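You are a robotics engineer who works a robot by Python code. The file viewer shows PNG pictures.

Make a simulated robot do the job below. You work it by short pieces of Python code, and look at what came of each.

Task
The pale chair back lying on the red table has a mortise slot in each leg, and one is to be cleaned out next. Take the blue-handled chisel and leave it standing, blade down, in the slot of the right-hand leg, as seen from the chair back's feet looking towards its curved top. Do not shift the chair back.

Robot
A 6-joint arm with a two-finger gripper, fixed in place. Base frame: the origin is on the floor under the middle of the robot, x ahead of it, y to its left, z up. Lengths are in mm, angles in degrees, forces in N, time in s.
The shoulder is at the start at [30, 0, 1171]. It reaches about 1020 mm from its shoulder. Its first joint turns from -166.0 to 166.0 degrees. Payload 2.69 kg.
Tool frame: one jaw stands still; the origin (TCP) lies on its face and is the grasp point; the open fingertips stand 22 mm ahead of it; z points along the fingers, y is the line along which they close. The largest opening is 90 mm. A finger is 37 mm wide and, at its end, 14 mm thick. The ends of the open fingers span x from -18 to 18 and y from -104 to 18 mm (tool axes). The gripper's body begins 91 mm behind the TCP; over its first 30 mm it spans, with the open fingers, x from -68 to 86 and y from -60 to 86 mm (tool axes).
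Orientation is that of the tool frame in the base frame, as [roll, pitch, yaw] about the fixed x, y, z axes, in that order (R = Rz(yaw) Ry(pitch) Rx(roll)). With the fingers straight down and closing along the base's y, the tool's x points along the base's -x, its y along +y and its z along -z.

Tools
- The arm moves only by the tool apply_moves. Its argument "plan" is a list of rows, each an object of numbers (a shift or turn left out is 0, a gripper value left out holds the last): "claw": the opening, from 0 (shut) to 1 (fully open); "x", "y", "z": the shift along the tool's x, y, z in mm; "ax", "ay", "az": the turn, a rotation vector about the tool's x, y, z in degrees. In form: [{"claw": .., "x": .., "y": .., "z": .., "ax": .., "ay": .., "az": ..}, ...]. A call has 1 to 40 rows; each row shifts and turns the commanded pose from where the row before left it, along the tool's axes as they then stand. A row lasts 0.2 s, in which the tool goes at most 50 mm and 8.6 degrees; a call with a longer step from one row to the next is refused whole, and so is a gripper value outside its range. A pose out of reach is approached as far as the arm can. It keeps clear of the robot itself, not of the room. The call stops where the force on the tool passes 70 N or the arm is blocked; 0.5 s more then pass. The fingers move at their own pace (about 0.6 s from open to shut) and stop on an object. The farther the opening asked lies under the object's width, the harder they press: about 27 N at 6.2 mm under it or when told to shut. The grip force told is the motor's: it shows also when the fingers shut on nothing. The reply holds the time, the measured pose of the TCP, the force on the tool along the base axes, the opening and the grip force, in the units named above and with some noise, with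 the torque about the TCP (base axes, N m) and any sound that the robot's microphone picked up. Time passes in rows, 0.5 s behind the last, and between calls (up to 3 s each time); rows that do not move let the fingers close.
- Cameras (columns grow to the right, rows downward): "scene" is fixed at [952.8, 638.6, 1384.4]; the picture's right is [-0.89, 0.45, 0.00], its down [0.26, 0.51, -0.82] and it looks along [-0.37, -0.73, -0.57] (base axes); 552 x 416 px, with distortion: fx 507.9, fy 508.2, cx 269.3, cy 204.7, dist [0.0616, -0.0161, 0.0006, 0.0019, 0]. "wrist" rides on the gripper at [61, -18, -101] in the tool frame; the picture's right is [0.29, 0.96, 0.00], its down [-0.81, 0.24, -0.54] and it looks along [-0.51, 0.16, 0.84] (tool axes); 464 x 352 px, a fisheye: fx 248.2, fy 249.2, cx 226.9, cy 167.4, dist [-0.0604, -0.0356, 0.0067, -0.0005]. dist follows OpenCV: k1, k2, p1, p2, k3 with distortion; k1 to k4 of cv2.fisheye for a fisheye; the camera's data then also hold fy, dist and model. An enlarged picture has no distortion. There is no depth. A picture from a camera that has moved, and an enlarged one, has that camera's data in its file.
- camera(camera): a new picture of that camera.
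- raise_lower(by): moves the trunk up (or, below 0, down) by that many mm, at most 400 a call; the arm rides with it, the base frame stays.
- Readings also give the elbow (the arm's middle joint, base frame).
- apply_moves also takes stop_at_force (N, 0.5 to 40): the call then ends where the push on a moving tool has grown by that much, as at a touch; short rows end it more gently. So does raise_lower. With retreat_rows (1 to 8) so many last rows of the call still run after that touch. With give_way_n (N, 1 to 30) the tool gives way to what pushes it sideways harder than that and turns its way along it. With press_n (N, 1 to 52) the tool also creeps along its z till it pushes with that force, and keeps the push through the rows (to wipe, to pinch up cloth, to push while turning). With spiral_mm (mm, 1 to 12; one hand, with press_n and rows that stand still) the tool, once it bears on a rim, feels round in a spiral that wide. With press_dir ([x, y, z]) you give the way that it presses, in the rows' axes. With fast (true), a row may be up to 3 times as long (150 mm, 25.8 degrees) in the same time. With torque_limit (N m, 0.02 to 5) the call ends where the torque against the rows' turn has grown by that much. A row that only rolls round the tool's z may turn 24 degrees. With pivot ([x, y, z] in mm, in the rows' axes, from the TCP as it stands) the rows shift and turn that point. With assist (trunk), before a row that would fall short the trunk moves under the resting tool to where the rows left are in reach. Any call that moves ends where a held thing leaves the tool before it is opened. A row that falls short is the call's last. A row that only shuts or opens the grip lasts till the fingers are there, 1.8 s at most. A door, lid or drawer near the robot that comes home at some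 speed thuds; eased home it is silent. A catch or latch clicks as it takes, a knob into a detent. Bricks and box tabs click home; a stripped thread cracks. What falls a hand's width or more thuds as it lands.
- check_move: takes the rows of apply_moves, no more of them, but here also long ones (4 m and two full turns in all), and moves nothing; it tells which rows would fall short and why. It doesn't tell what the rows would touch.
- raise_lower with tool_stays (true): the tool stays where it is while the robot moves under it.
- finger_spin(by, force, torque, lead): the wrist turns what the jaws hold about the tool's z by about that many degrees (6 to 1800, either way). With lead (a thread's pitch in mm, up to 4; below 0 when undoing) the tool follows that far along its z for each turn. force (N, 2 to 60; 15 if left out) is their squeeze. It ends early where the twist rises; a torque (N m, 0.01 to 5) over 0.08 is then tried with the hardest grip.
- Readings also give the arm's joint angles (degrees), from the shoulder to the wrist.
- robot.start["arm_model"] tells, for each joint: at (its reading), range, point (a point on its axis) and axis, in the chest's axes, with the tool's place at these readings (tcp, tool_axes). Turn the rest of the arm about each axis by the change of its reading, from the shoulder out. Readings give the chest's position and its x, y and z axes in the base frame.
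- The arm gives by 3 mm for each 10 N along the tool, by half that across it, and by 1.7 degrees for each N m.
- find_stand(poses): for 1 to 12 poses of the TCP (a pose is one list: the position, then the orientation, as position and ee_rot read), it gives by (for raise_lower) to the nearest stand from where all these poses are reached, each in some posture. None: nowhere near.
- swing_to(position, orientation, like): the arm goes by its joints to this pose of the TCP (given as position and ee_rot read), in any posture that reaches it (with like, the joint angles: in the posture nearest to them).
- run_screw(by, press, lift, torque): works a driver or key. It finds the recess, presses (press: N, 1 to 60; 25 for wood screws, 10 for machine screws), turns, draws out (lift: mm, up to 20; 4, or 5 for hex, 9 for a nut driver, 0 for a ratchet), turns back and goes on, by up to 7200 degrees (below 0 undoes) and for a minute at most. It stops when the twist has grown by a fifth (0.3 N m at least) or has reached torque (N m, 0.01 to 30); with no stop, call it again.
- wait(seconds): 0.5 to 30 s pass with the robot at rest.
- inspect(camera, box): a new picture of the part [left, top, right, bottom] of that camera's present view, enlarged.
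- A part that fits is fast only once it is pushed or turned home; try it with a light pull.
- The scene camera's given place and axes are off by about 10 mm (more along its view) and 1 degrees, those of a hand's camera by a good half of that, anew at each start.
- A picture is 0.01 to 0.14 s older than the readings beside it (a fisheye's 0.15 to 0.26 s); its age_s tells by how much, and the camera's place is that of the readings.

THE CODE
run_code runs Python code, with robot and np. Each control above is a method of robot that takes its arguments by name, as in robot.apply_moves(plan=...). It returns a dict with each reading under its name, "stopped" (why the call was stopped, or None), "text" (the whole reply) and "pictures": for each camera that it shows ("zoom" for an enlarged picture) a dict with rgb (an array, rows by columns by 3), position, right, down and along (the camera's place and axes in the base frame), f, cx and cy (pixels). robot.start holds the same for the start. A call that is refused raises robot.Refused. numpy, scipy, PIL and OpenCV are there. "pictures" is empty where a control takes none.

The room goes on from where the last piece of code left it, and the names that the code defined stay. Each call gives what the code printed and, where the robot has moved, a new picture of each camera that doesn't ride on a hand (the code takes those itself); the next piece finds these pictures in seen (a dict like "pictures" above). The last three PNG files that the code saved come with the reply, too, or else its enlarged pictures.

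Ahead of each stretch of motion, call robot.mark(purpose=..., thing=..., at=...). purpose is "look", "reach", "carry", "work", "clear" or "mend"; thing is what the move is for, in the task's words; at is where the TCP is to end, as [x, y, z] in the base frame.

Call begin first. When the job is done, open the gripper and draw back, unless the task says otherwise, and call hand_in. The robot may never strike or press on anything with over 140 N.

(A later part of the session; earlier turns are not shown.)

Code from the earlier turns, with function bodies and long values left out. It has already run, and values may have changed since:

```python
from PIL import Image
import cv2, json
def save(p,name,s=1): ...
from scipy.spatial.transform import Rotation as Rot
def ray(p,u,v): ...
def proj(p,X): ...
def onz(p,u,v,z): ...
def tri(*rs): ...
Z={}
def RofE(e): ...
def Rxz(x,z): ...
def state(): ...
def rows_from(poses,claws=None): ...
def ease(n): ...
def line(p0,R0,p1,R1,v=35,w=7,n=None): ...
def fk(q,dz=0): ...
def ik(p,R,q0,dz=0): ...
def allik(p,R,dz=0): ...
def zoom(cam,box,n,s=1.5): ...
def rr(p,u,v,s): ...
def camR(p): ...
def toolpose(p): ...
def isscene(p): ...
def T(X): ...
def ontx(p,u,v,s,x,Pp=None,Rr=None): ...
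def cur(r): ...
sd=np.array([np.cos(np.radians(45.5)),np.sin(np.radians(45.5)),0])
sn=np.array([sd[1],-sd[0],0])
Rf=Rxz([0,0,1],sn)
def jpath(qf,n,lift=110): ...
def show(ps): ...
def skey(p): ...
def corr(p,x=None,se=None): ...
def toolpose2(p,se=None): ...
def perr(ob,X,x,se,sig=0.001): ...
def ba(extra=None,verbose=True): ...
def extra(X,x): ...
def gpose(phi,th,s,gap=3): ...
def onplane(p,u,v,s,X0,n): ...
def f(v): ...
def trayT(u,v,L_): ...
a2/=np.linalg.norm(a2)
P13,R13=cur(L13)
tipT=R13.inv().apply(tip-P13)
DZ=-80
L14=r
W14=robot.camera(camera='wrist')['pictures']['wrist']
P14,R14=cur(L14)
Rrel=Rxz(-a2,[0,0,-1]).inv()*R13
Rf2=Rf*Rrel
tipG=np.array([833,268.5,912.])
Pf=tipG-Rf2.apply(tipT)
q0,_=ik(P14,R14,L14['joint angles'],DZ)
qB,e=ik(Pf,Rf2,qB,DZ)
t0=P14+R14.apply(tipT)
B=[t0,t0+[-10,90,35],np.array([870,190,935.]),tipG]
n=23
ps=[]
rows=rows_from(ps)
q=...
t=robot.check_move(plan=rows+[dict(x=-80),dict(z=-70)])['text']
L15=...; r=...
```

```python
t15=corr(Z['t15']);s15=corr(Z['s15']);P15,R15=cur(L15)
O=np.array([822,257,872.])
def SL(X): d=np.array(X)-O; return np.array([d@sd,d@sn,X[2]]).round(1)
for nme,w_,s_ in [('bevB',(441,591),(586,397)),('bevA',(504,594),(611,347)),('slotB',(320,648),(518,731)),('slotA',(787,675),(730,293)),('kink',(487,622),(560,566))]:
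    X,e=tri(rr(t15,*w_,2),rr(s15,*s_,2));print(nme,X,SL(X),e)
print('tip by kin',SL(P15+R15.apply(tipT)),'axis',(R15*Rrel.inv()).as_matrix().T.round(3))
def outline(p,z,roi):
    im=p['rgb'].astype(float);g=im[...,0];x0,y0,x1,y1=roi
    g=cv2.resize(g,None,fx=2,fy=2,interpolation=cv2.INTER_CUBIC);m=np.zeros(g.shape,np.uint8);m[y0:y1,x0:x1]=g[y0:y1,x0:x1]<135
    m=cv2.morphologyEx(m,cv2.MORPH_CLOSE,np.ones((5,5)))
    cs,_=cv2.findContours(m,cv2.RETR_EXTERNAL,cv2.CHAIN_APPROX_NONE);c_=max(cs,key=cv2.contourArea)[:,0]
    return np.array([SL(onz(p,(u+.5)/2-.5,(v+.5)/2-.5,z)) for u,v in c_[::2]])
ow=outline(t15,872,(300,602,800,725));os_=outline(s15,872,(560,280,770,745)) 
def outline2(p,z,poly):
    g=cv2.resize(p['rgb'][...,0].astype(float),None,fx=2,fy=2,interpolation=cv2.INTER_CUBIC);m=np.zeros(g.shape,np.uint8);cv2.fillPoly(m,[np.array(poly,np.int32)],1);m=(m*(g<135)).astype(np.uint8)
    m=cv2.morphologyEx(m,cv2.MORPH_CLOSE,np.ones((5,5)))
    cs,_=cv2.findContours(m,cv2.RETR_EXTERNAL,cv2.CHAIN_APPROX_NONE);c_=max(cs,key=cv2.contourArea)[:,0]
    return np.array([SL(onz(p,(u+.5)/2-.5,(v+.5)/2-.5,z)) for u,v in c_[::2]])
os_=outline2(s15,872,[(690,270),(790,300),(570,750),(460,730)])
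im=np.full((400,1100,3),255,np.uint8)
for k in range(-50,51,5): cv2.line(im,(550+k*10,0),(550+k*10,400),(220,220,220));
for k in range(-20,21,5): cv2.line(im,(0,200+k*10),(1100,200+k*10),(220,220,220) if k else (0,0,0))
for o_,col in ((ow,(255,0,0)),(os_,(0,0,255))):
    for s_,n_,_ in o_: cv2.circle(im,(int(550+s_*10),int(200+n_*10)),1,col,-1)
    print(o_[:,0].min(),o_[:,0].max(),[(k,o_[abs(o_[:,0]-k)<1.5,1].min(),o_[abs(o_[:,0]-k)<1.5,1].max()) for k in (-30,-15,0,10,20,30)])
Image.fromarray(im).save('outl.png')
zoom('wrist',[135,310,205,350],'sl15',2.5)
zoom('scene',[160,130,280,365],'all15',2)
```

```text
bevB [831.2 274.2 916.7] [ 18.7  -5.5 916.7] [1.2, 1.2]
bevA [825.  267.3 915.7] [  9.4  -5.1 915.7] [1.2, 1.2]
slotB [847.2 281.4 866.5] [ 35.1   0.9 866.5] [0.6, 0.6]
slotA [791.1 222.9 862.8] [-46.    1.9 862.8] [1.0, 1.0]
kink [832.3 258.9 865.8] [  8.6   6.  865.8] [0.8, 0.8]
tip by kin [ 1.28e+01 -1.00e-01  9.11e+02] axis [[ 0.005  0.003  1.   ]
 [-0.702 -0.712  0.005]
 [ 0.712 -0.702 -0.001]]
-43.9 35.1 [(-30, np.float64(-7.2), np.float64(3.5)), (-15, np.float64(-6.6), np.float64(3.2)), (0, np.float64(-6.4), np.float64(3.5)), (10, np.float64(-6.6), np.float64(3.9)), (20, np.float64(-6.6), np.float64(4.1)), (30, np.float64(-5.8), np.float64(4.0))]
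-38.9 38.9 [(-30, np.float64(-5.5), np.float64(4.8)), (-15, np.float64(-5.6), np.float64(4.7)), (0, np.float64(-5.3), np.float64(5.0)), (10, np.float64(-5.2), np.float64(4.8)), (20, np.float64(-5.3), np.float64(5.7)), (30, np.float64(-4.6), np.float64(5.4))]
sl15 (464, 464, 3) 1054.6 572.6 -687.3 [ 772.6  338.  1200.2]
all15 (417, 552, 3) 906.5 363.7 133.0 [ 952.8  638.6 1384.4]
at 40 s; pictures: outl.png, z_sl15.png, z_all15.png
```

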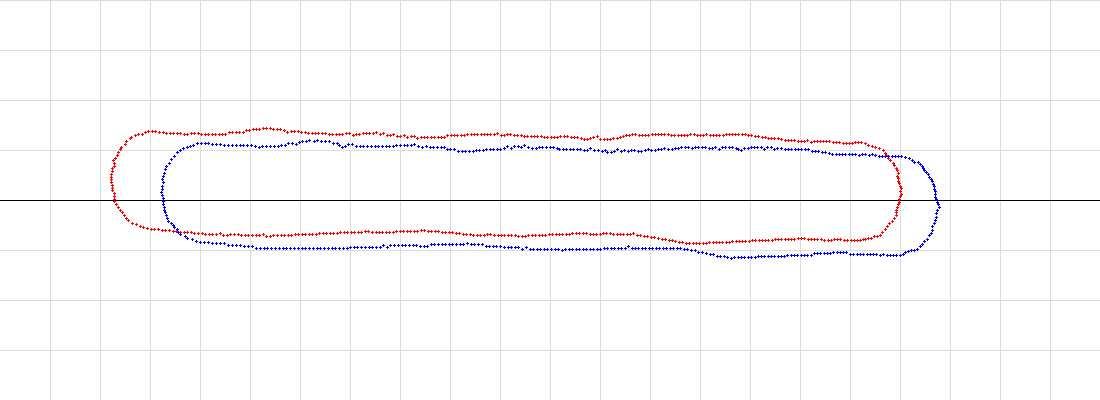

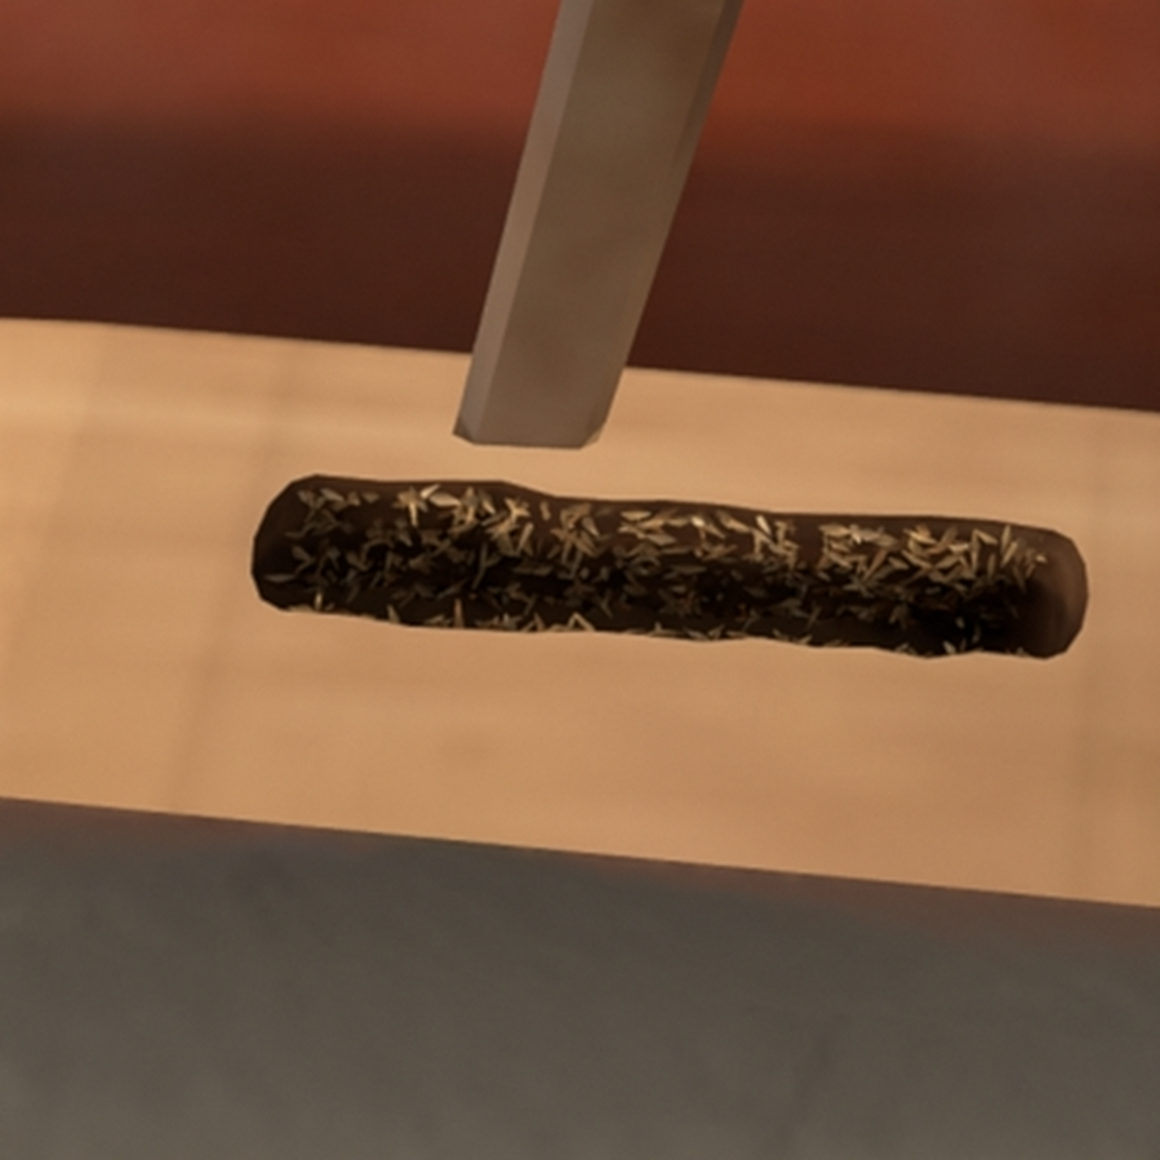

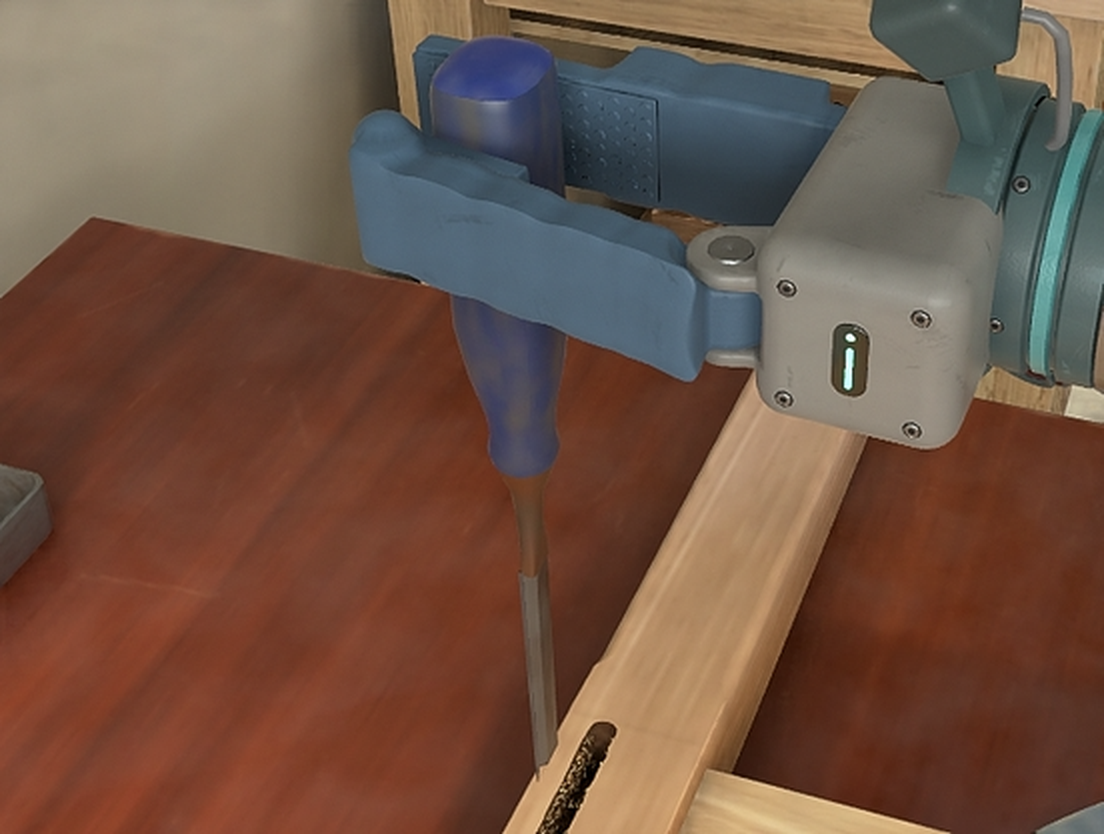

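```python
tg=P15+sd*11.5+sn*3.3+[0,0,-36]
robot.mark(purpose='carry',thing='blue-handled chisel',at=[float(tg[0]),float(tg[1]),1070.0])
ps=line(P15,R15,tg,R15,n=5)
r=robot.apply_moves(plan=rows_from(ps)); print(r['text']); L16=r
zoom('wrist',[130,300,210,350],'t16',2.5)
zoom('scene',[185,330,255,395],'s16',2)
```

```text
time_s: 41.8
position: [837.7, 257.2, 1106.9]
ee_rot: [74.3, -89.4, 58.0]
force: [0.1, -0.6, -1.7]
ft_torque: [-0.02, 0.03, -0.01]
width: 27.3
gripper_force: 27.0
joint angles: [-33.8, 73.6, 0.0, 31.0, -92.4, 81.8, -75.6]
elbow: [361.8, 225.5, 1167.4]
joints allow a turn about the tool's z of: [250.0, -90.0]
trunk travel left (down, up): [-160.0, 380.0]
chest position: [4.4, 2.5, 1089.0]
chest axes: [[1.0, 0.0, -0.0041], [0.0, 1.0, -0.0023], [0.0041, 0.0023, 1.0]]
t16 (464, 464, 3) 922.6 535.3 -549.9 [ 782.4  343.7 1166.8]
s16 (417, 552, 3) 3313.4 596.5 -812.8 [ 952.8  638.6 1384.4]
at 42 s; pictures: scene, z_t16.png, z_s16.png
```

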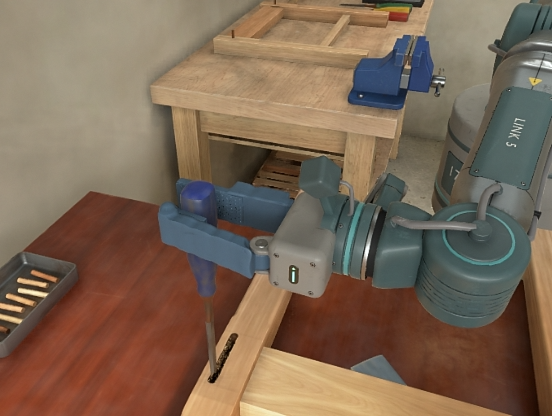

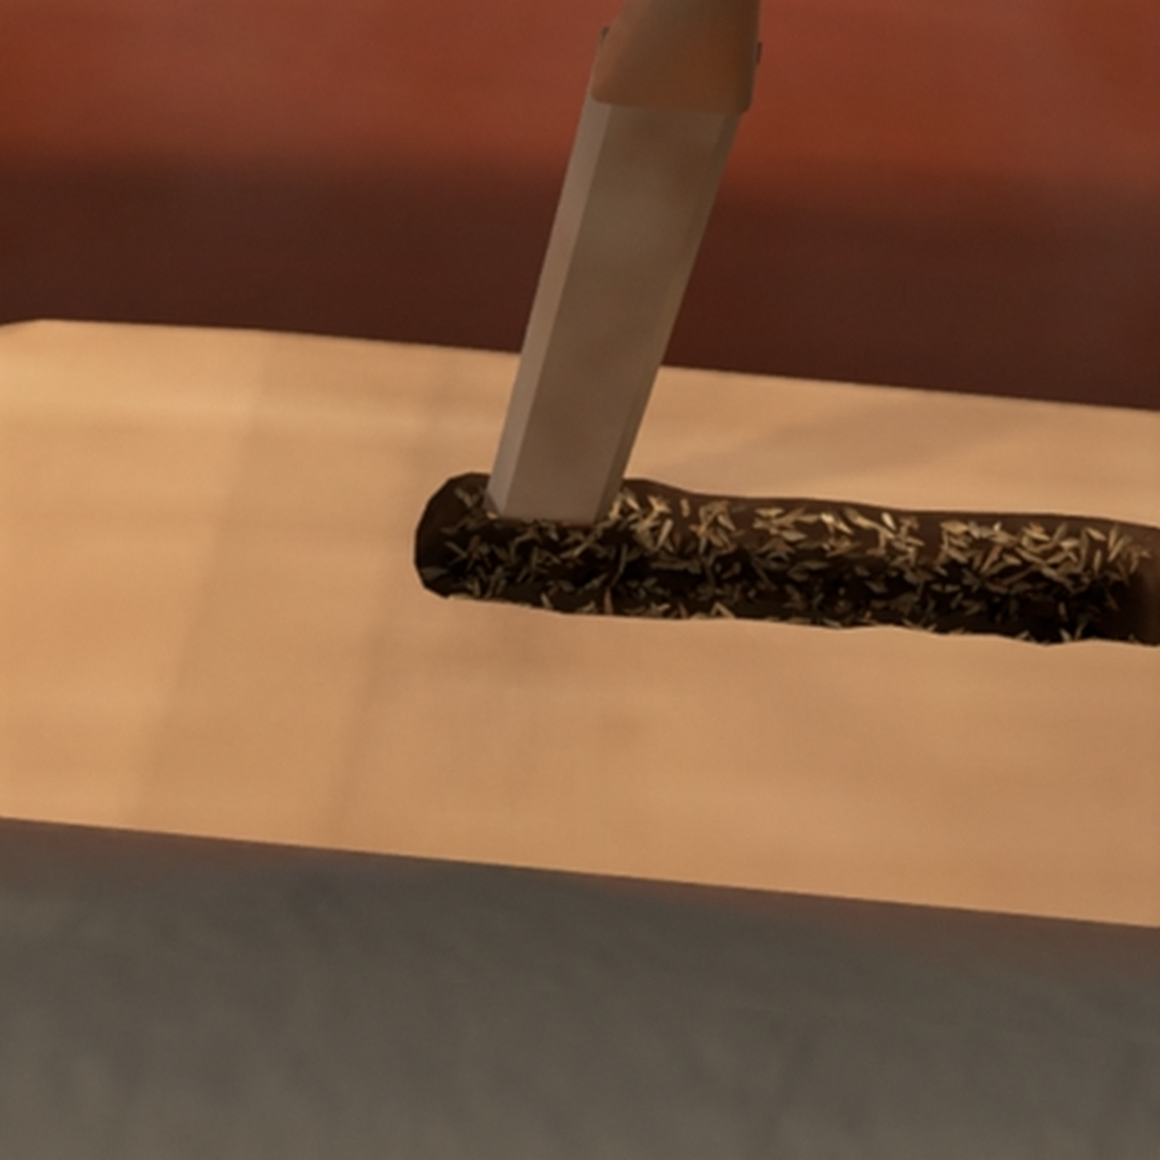

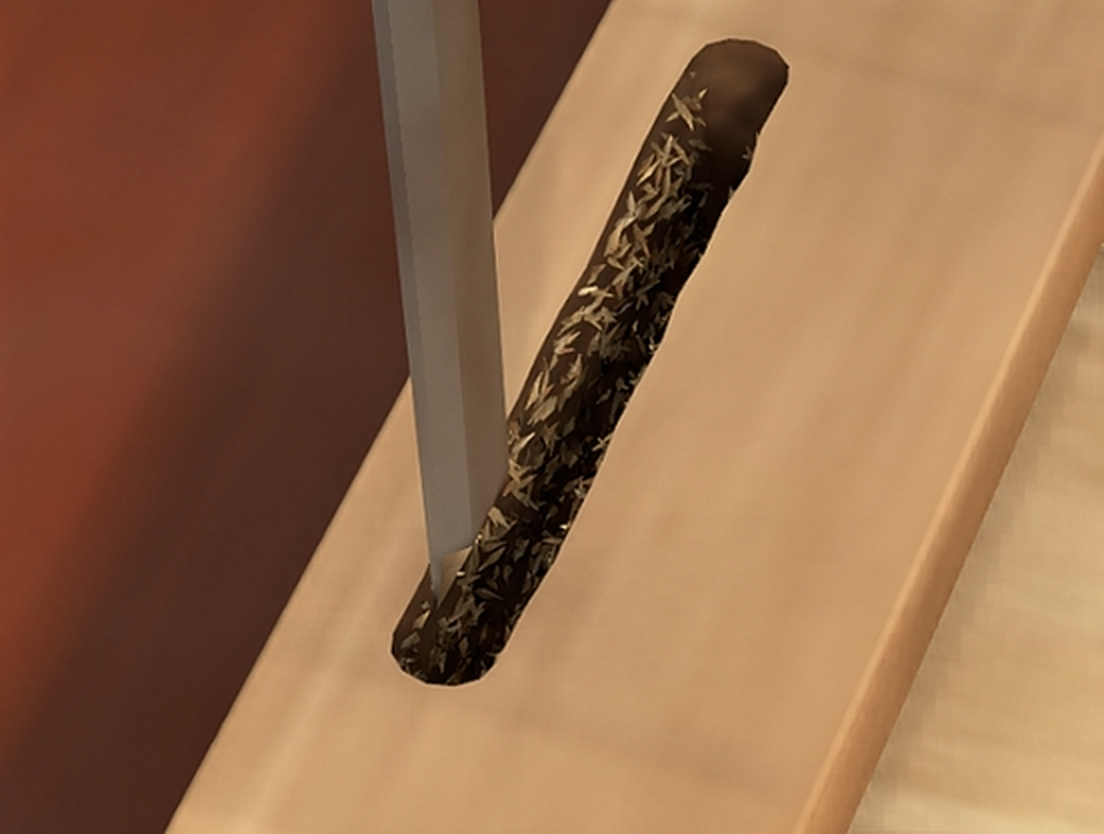

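```python
t16=corr(Z['t16']);s16=corr(Z['s16']);P16,R16=cur(L16)
for nme,w_,s_ in [('bevB',(500,518),(473,545)),('bevA',(595,523),(510,471)),('slotB',(417,535),(438,685)),('kink',(690,494),(500,441))]:
    X,e=tri(rr(t16,*w_,2.5),rr(s16,*s_,2));print(nme,X,SL(X),e)
print('tip kin',SL(P16+R16.apply(tipT)))
for z in (866,869):
  print([SL(onz(t16,u/2.5,v/2.5,z)) for u,v in [(480,473),(630,479),(480,599),(600,615),(416,540)]])
  print([SL(onz(s16,u/2,v/2,z)) for u,v in [(410,600),(520,615),(440,685)]])
```

```text
bevB [841.8 278.3 879.3] [ 2.910e+01 -8.000e-01  8.793e+02] [0.6, 0.6]
bevA [835.6 271.6 878.3] [ 1.990e+01 -5.000e-01  8.783e+02] [0.6, 0.6]
slotB [847.8 282.6 868.2] [3.630e+01 5.000e-01 8.682e+02] [0.3, 0.3]
kink [833.  260.8 868.5] [ 10.4   5.2 868.5] [0.5, 0.5]
tip kin [ 26.    3.8 875.8]
[array([ 31.5,   6.2, 866. ]), array([ 16.4,   6.4, 866. ]), array([ 28.9,  -3.9, 866. ]), array([ 17.1,  -4.7, 866. ]), array([3.62e+01, 5.00e-01, 8.66e+02])]
[array([ 27.4,   7.5, 866. ]), array([ 25.7,  -2.7, 866. ]), array([ 34.9,   1.3, 866. ])]
[array([ 31.5,   5.2, 869. ]), array([ 16.6,   5.5, 869. ]), array([ 29. ,  -4.8, 869. ]), array([ 17.3,  -5.6, 869. ]), array([ 3.62e+01, -5.00e-01,  8.69e+02])]
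[array([ 29.4,   6.4, 869. ]), array([ 27.7,  -3.7, 869. ]), array([3.68e+01, 3.00e-01, 8.69e+02])]
at 42 s; pictures: none, as the robot has not moved
```

```python
def rowW(R_,d,**k):
    v=R_.inv().apply(np.array(d,float));return dict(x=float(v[0]),y=float(v[1]),z=float(v[2]),**k)
rows=[rowW(R16,-sn*1.1+sd*0.8+[0,0,-3])]+[rowW(R16,[0,0,-2])]*11+[rowW(R16,[0,0,-1.3])]*28
robot.mark(purpose='carry',thing='blue-handled chisel',at=[float(P16[0]),float(P16[1]+1),1065.0])
r=robot.apply_moves(plan=rows,stop_at_force=3); print(r['text']); L17=r
zoom('wrist',[130,280,215,350],'t17',2.5)
zoom('scene',[185,330,255,395],'s17',2)
P17,R17=cur(L17);print('tip kin',SL(P17+R17.apply(tipT)))
```

```text
time_s: 46.0
position: [836.7, 259.1, 1074.8]
ee_rot: [69.0, -89.6, 63.2]
force: [0.5, 0.1, -1.4]
ft_torque: [-0.01, -0.06, 0.01]
width: 27.3
gripper_force: 27.0
joint angles: [-33.9, 76.8, 0.0, 29.3, -92.6, 82.0, -74.0]
elbow: [366.5, 226.6, 1142.7]
joints allow a turn about the tool's z of: [240.0, -90.0]
trunk travel left (down, up): [-159.0, 381.0]
chest position: [4.4, 2.4, 1089.0]
chest axes: [[1.0, 0.0, -0.0041], [0.0, 1.0, -0.0022], [0.0041, 0.0022, 1.0]]
stopped in row 18: the force on the tool changed by as much as was asked; the commanded pose now lies on the row's line, as far along as the tool got
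t17 (464, 464, 3) 779.8 478.6 -385.6 [ 783.8  345.8 1136.5]
s17 (417, 552, 3) 3313.4 596.5 -812.8 [ 952.8  638.6 1384.4]
tip kin [ 27.5   1.8 843.7]
at 46 s; pictures: scene, z_t17.png, z_s17.png
```

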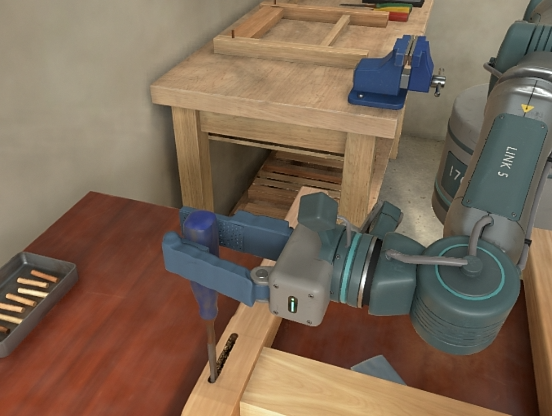

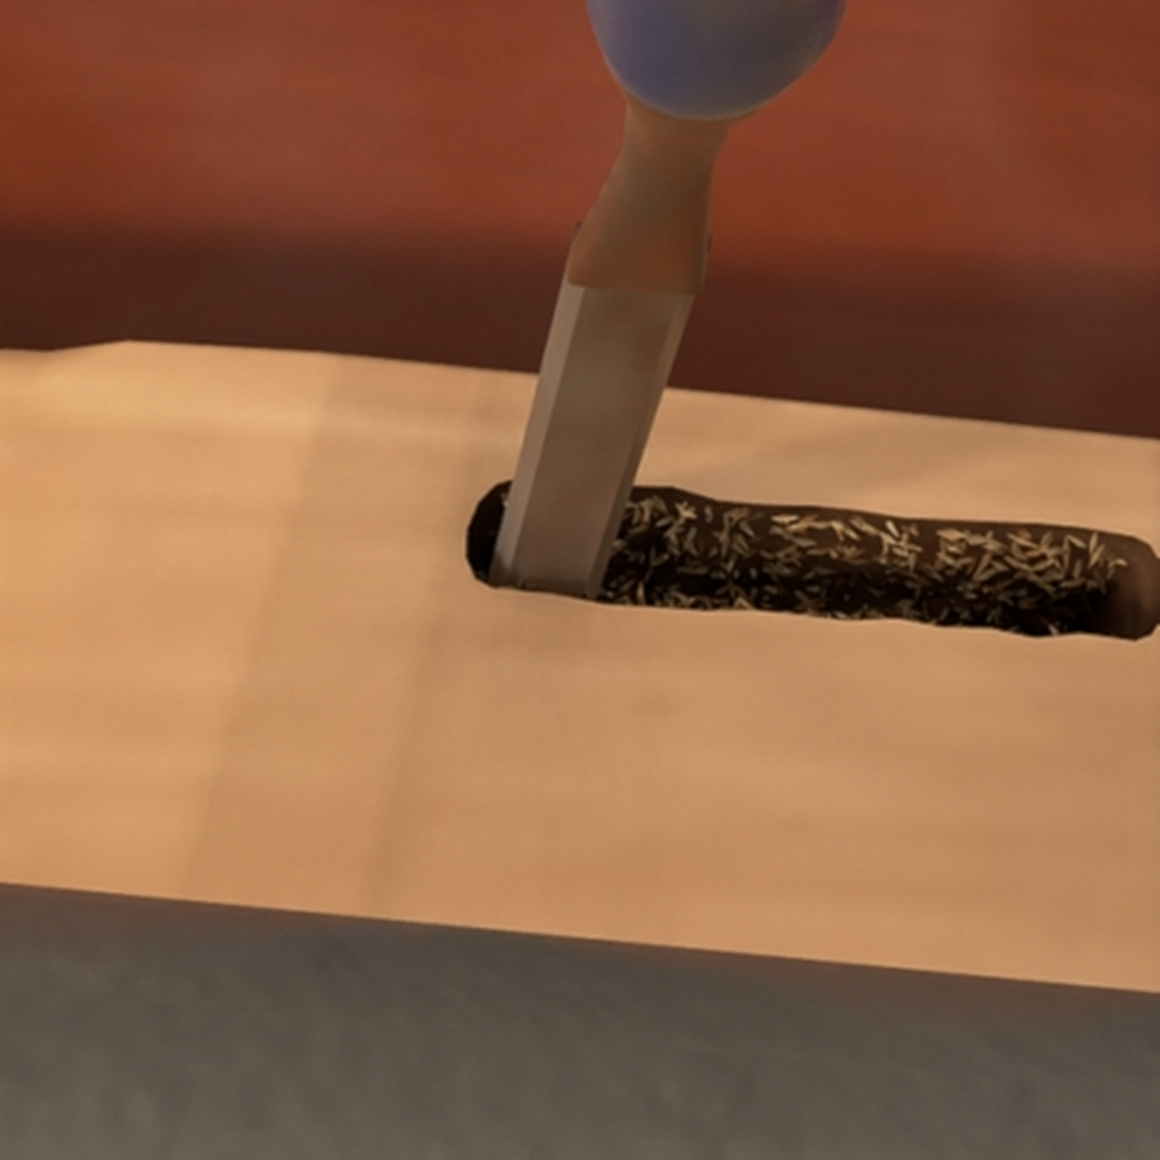

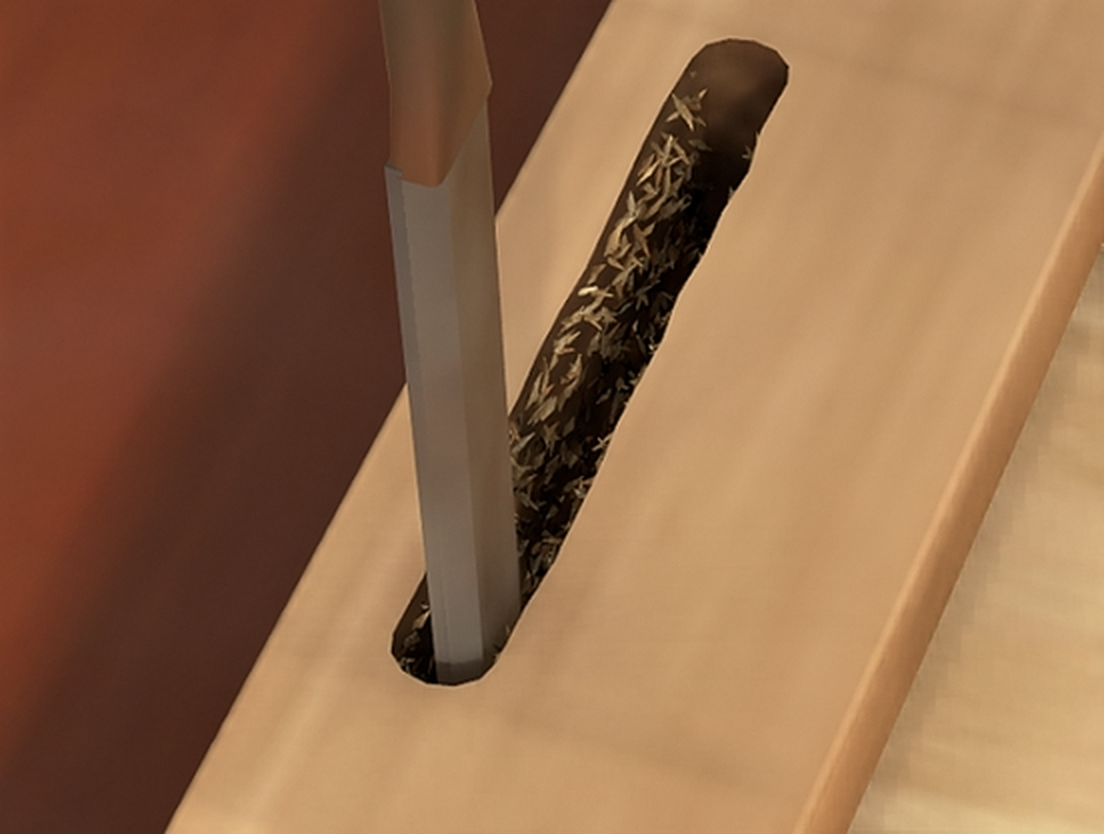

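```python
robot.mark(purpose='work',thing='blue-handled chisel',at=[float(P17[0]),float(P17[1]),float(P17[2]-1)])
rows=[rowW(R17,[0,0,-0.6])]*20
r=robot.apply_moves(plan=rows,stop_at_force=8); print(r['text']); L18=r
zoom('wrist',[125,265,205,345],'t18',2)
zoom('scene',[185,330,255,395],'s18',2)
P18,R18=cur(L18);print('tip kin',SL(P18+R18.apply(tipT)))
```

```text
time_s: 48.3
position: [837.1, 259.3, 1074.8]
ee_rot: [75.0, -89.4, 57.2]
force: [-0.1, 0.1, 1.1]
ft_torque: [0.04, 0.01, 0.03]
width: 27.3
gripper_force: 26.6
joint angles: [-33.9, 77.1, 0.0, 28.6, -92.5, 81.9, -74.4]
elbow: [367.6, 225.1, 1143.7]
joints allow a turn about the tool's z of: [240.0, -90.0]
trunk travel left (down, up): [-159.0, 381.0]
chest position: [4.1, 2.4, 1089.0]
chest axes: [[1.0, 0.0, -0.0039], [0.0, 1.0, -0.0022], [0.0039, 0.0022, 1.0]]
stopped in row 9: the force on the tool changed by as much as was asked; the commanded pose now lies on the row's line, as far along as the tool got
t18 (464, 464, 3) 737.9 489.4 -309.4 [ 784.3  345.9 1136.6]
s18 (417, 552, 3) 3313.4 596.5 -812.8 [ 952.8  638.6 1384.4]
tip kin [ 27.    1.9 843.7]
at 48 s; pictures: scene, z_t18.png, z_s18.png
```

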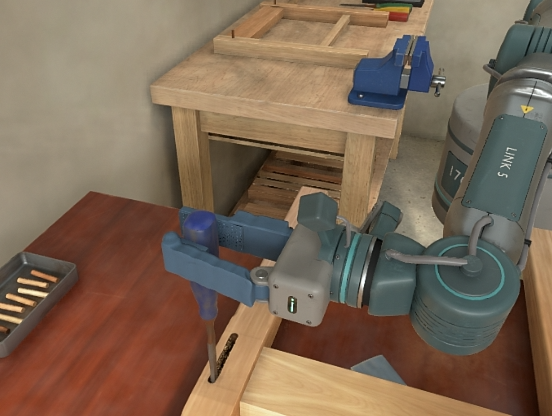

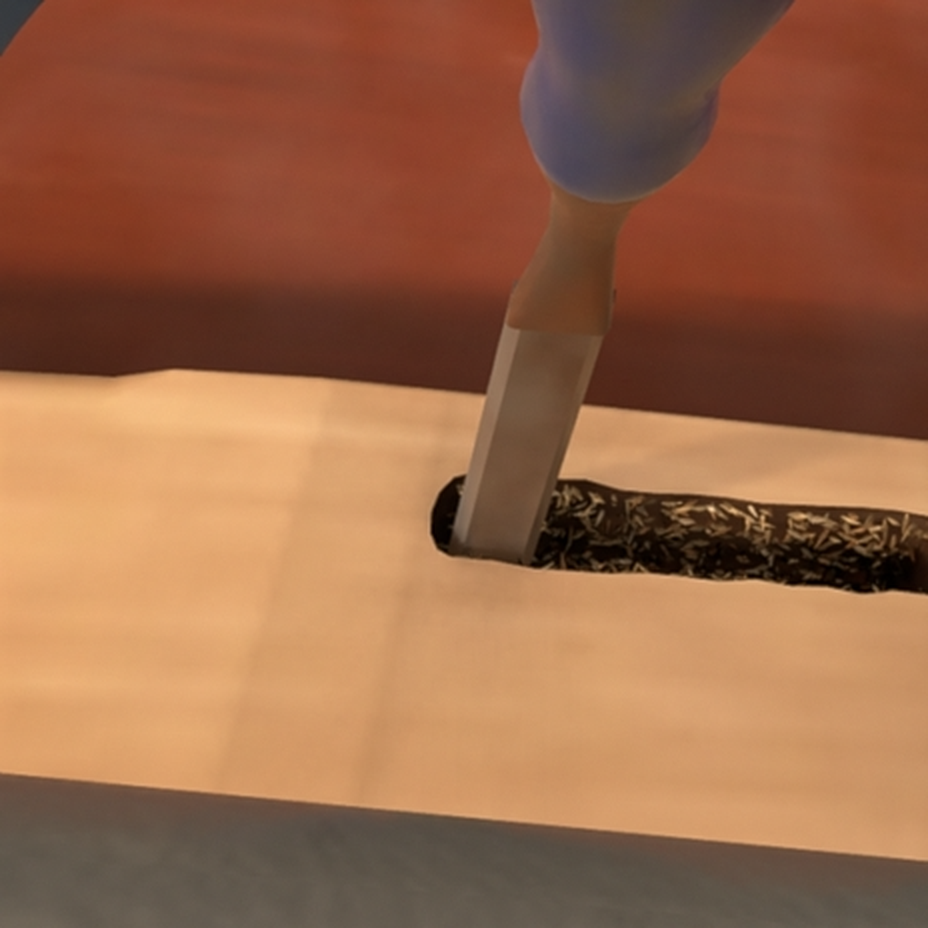

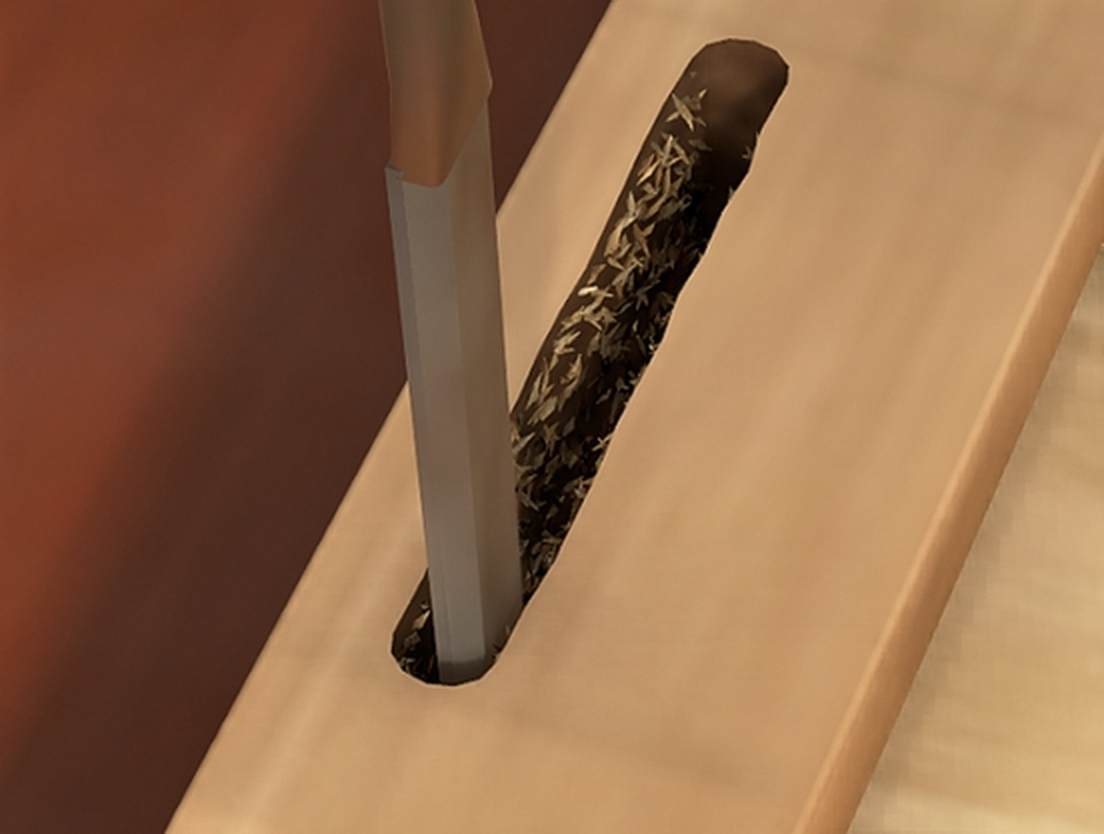

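```python
def plane(p,a_,b_,s):
    o,d1=rr(p,*a_,s);_,d2=rr(p,*b_,s);n_=np.cross(d1,d2);n_/=np.linalg.norm(n_);return n_,n_@o
def lineat(pl1,pl2,z):
    return np.linalg.solve(np.array([pl1[0],pl2[0],[0,0,1]]),[pl1[1],pl2[1],z])
t18=corr(Z['t18']);s18=corr(Z['s18'])
for w_,s_ in [(((519,329),(463,549)),((442,188),(487,670))),(((590,335),(523,553)),((489,100),(523,610)))]:
    A_=plane(t18,*w_,2);B_=plane(s18,*s_,2);print(SL(lineat(A_,B_,868.3)),SL(lineat(A_,B_,928.3)))
print('slotB',SL(tri(rr(t18,431,520,2),rr(s18,438,685,2))[0]))
print([SL(onz(t18,u/2,v/2,868.3)) for u,v in [(455,477),(437,497),(431,520),(432,537),(440,550),(455,556),(480,559),(525,566)]])
print('shoulder',SL(tri(rr(t18,519,329,2),rr(s18,442,186,2))[0]))
ch=R18*Rrel.inv();print(ch.apply([1,0,0])@sd,ch.apply([1,0,0])@sn)
```

```text
[ 31.1  -1.5 868.3] [ 31.8  -1.9 928.3]
[ 22.4  -1.4 868.3] [ 23.3  -2.7 928.3]
slotB [3.650e+01 5.000e-01 8.684e+02]
[array([ 34.3,   5.6, 868.3]), array([ 36.3,   3. , 868.3]), array([3.640e+01, 1.000e-01, 8.683e+02]), array([ 35.8,  -1.9, 868.3]), array([ 34.3,  -3.4, 868.3]), array([ 32. ,  -4. , 868.3]), array([ 28.5,  -4.1, 868.3]), array([ 22. ,  -4.7, 868.3])]
shoulder [ 31.8  -1.8 932. ]
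0.00503504008309462 0.0013488388492581993
at 48 s; pictures: none, as the robot has not moved
```

```python
tipW=P18+R18.apply(tipT)
lean=np.radians(3.2)*sd-np.radians(2.5)*sn
rv=np.cross([0,0,1],lean)
ps=[(P18,R18)]
for k in ease(6)[1:]:
    RR=Rot.from_rotvec(rv*k)*R18; tt=tipW+(sd*1.4-sn*1.0)*k+[0,0,0.9 if k<0.99 else 0.4]
    ps.append((tt-RR.apply(tipT),RR))
rows=rows_from(ps);t=robot.check_move(plan=rows+[dict(y=12),dict(z=-80)])['text'];print(t,ps[-1][0])
if t.startswith('every'):
    robot.mark(purpose='carry',thing='blue-handled chisel',at=[float(v) for v in ps[-1][0]])
    r=robot.apply_moves(plan=rows,stop_at_force=5); print(r['text']); L19=r
    zoom('wrist',[125,265,205,345],'t19',2)
    zoom('scene',[185,330,255,395],'s19',2)
    P19,R19=cur(L19);print('tip kin',SL(P19+R19.apply(tipT)));ch=R19*Rrel.inv();print(np.degrees([ch.apply([1,0,0])@sd,ch.apply([1,0,0])@sn]))
```

```text
would fall short: row 5, 6 (row 5: the arm is stretched; short by 4.0 mm and 1.0 degrees; another posture of the arm reaches the last pose; with assist the robot looks for a place from which the rows are in reach) [ 839.22570114  277.30088948 1075.76337334]
at 48 s; pictures: scene
```

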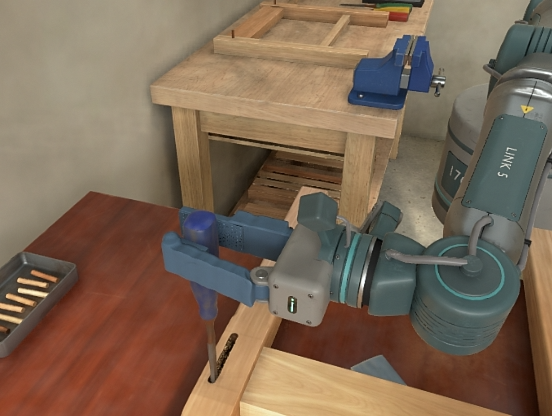

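```python
for yw in (3,4):
    ps=[(P18,R18)]
    for k in ease(6)[1:]:
        RR=Rot.from_rotvec(rv*k)*Rot.from_euler('z',yw*k,degrees=True)*R18; tt=tipW+(sd*1.4-sn*0.8)*k+[0,0,0.9 if k<0.99 else 0.4]
        ps.append((tt-RR.apply(tipT),RR))
    rows=rows_from(ps);t=robot.check_move(plan=rows+[dict(y=-4),dict(y=16),dict(z=-80)])['text'];print(yw,t,ps[-1][0])
    if t.startswith('every'): break
if t.startswith('every'):
    robot.mark(purpose='carry',thing='blue-handled chisel',at=[float(v) for v in ps[-1][0]])
    r=robot.apply_moves(plan=rows,stop_at_force=5); print(r['text']); L19=r
    zoom('wrist',[125,265,205,345],'t19',2)
    zoom('scene',[185,330,255,395],'s19',2)
    P19,R19=cur(L19);print('tip kin',SL(P19+R19.apply(tipT)));ch=R19*Rrel.inv();print(np.degrees([ch.apply([1,0,0])@sd,ch.apply([1,0,0])@sn]))
```

```text
3 every row is in reach [ 840.19508379  276.90958886 1075.77444094]
time_s: 50.0
position: [841.0, 278.1, 1076.9]
ee_rot: [52.6, -85.4, 82.8]
force: [0.7, -0.8, -0.7]
ft_torque: [-0.06, -0.03, 0.01]
width: 27.3
gripper_force: 26.7
joint angles: [-34.7, 77.4, 0.0, 29.3, -95.9, 80.4, -75.8]
elbow: [360.4, 229.4, 1138.7]
joints allow a turn about the tool's z of: [250.0, -90.0]
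trunk travel left (down, up): [-159.0, 381.0]
chest position: [4.3, 2.5, 1089.0]
chest axes: [[1.0, -0.0001, -0.004], [0.0001, 1.0, -0.0023], [0.004, 0.0023, 1.0]]
t19 (464, 464, 3) 737.9 489.4 -309.4 [ 782.   365.2 1130.6]
s19 (417, 552, 3) 3313.4 596.5 -812.8 [ 952.8  638.6 1384.4]
tip kin [ 30.3   1.3 845.2]
[ 3.36862622 -2.56986231]
at 50 s; pictures: scene, z_t19.png, z_s19.png
```

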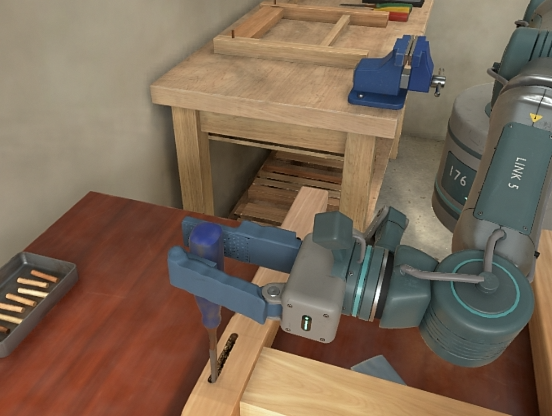

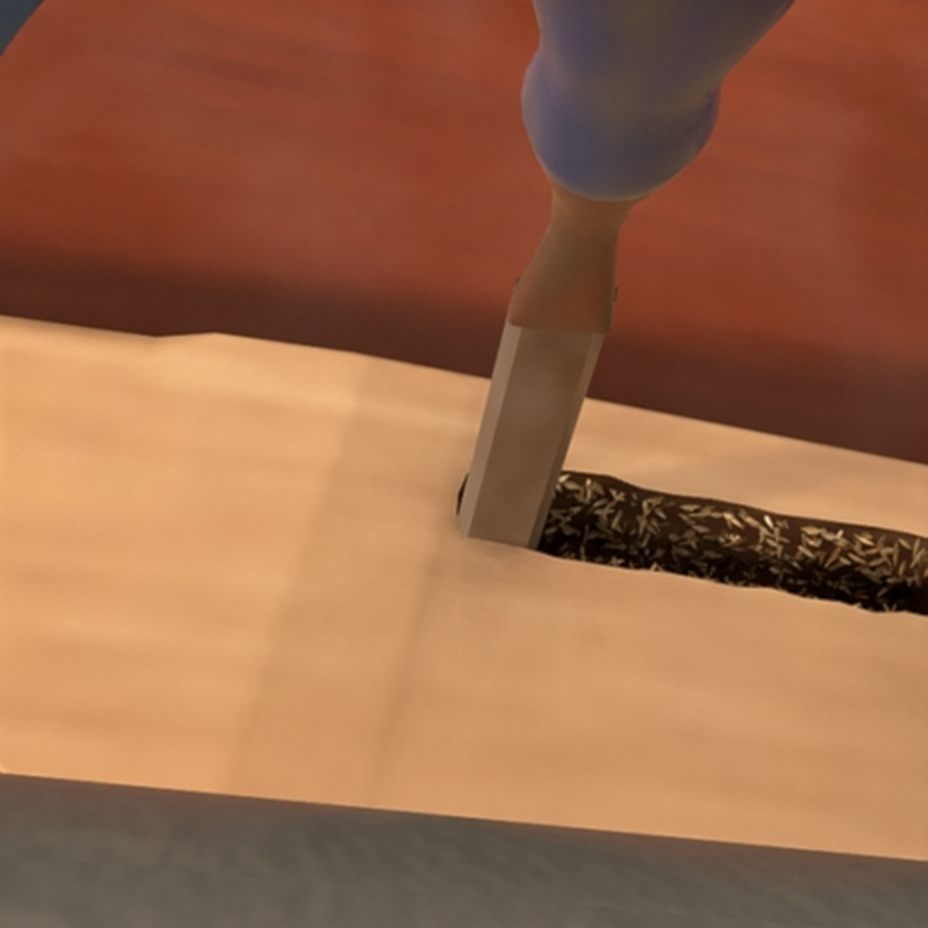

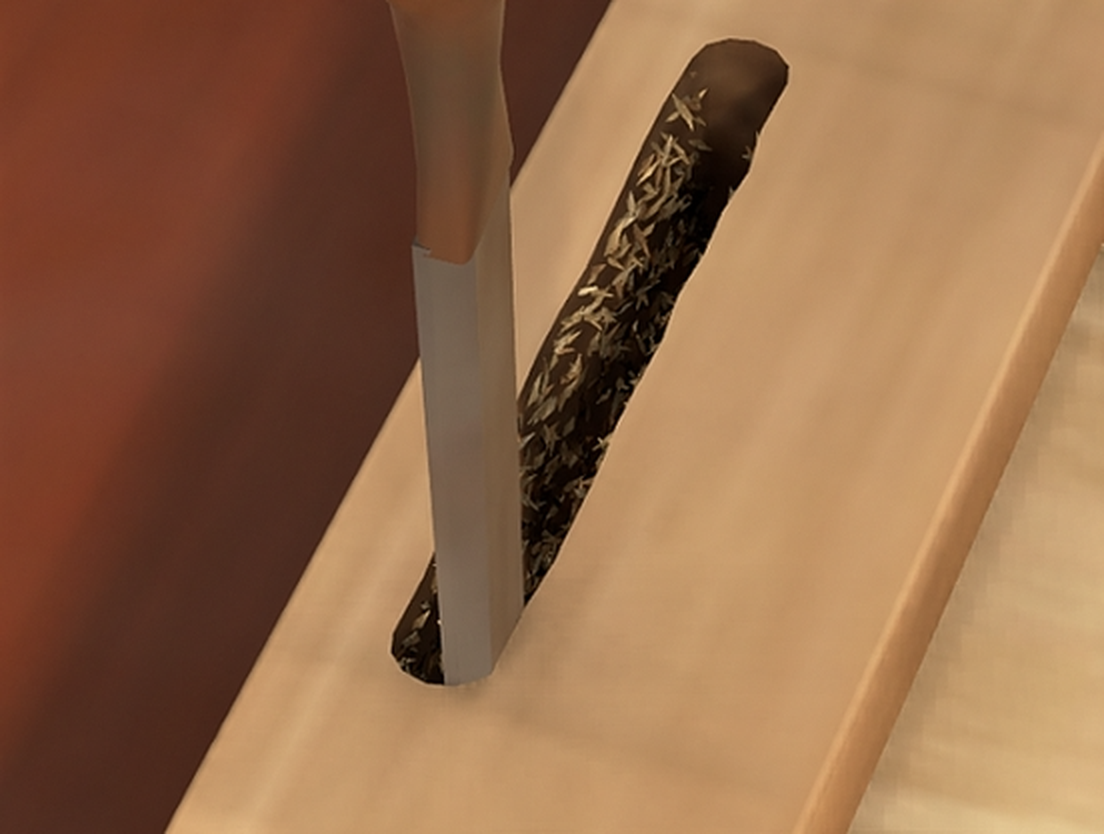

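```python
r=robot.apply_moves(plan=[rowW(R19,[0,0,-0.5])]*6,stop_at_force=2.5); print(r['text'])
p,R_=cur(r)
robot.mark(purpose='clear',thing='blue-handled chisel',at=[float(v) for v in p+R_.apply([0,15,-90])])
r=robot.apply_moves(plan=[dict(claw=w/90) for w in (22,25.2,28.4,31.6,38)]+[dict()]); print(r['text']); L20=r
W20=robot.camera(camera='wrist')['pictures']['wrist']; save(W20,'w20.png',2)
zoom('wrist',[125,265,205,345],'t20',2)
zoom('scene',[150,205,290,395],'s20',2)
```

```text
time_s: 51.2
position: [840.7, 277.6, 1076.9]
ee_rot: [52.0, -85.6, 83.4]
force: [-0.1, -0.7, 0.2]
ft_torque: [-0.02, -0.12, -0.01]
width: 27.3
gripper_force: 26.9
joint angles: [-34.7, 77.2, 0.0, 29.7, -95.9, 80.5, -75.5]
elbow: [363.2, 227.8, 1141.0]
joints allow a turn about the tool's z of: [250.0, -90.0]
trunk travel left (down, up): [-159.0, 381.0]
chest position: [4.3, 2.5, 1089.0]
chest axes: [[1.0, 0.0, -0.004], [0.0, 1.0, -0.0023], [0.004, 0.0023, 1.0]]
stopped in row 3: the force on the tool changed by as much as was asked; the commanded pose now lies on the row's line, as far along as the tool got
time_s: 53.0
position: [841.1, 277.9, 1076.9]
ee_rot: [54.1, -85.7, 81.3]
force: [0.8, 0.5, 0.6]
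mean force: [-0.06, 0.17, -0.08]
ft_torque: [0.02, -0.01, 0.0]
width: 38.0
gripper_force: 0.0
joint angles: [-34.7, 77.6, 0.0, 28.8, -95.6, 80.5, -76.1]
elbow: [364.5, 228.3, 1138.4]
joints allow a turn about the tool's z of: [250.0, -90.0]
trunk travel left (down, up): [-159.0, 381.0]
chest position: [4.2, 2.5, 1089.0]
chest axes: [[1.0, 0.0, -0.004], [0.0, 1.0, -0.0023], [0.004, 0.0023, 1.0]]
t20 (464, 464, 3) 737.9 489.4 -309.4 [ 783.6  365.2 1131.4]
s20 (417, 552, 3) 1125.9 384.9 -0.7 [ 952.8  638.6 1384.4]
at 53 s; pictures: scene, w20.png, z_t20.png, z_s20.png
```

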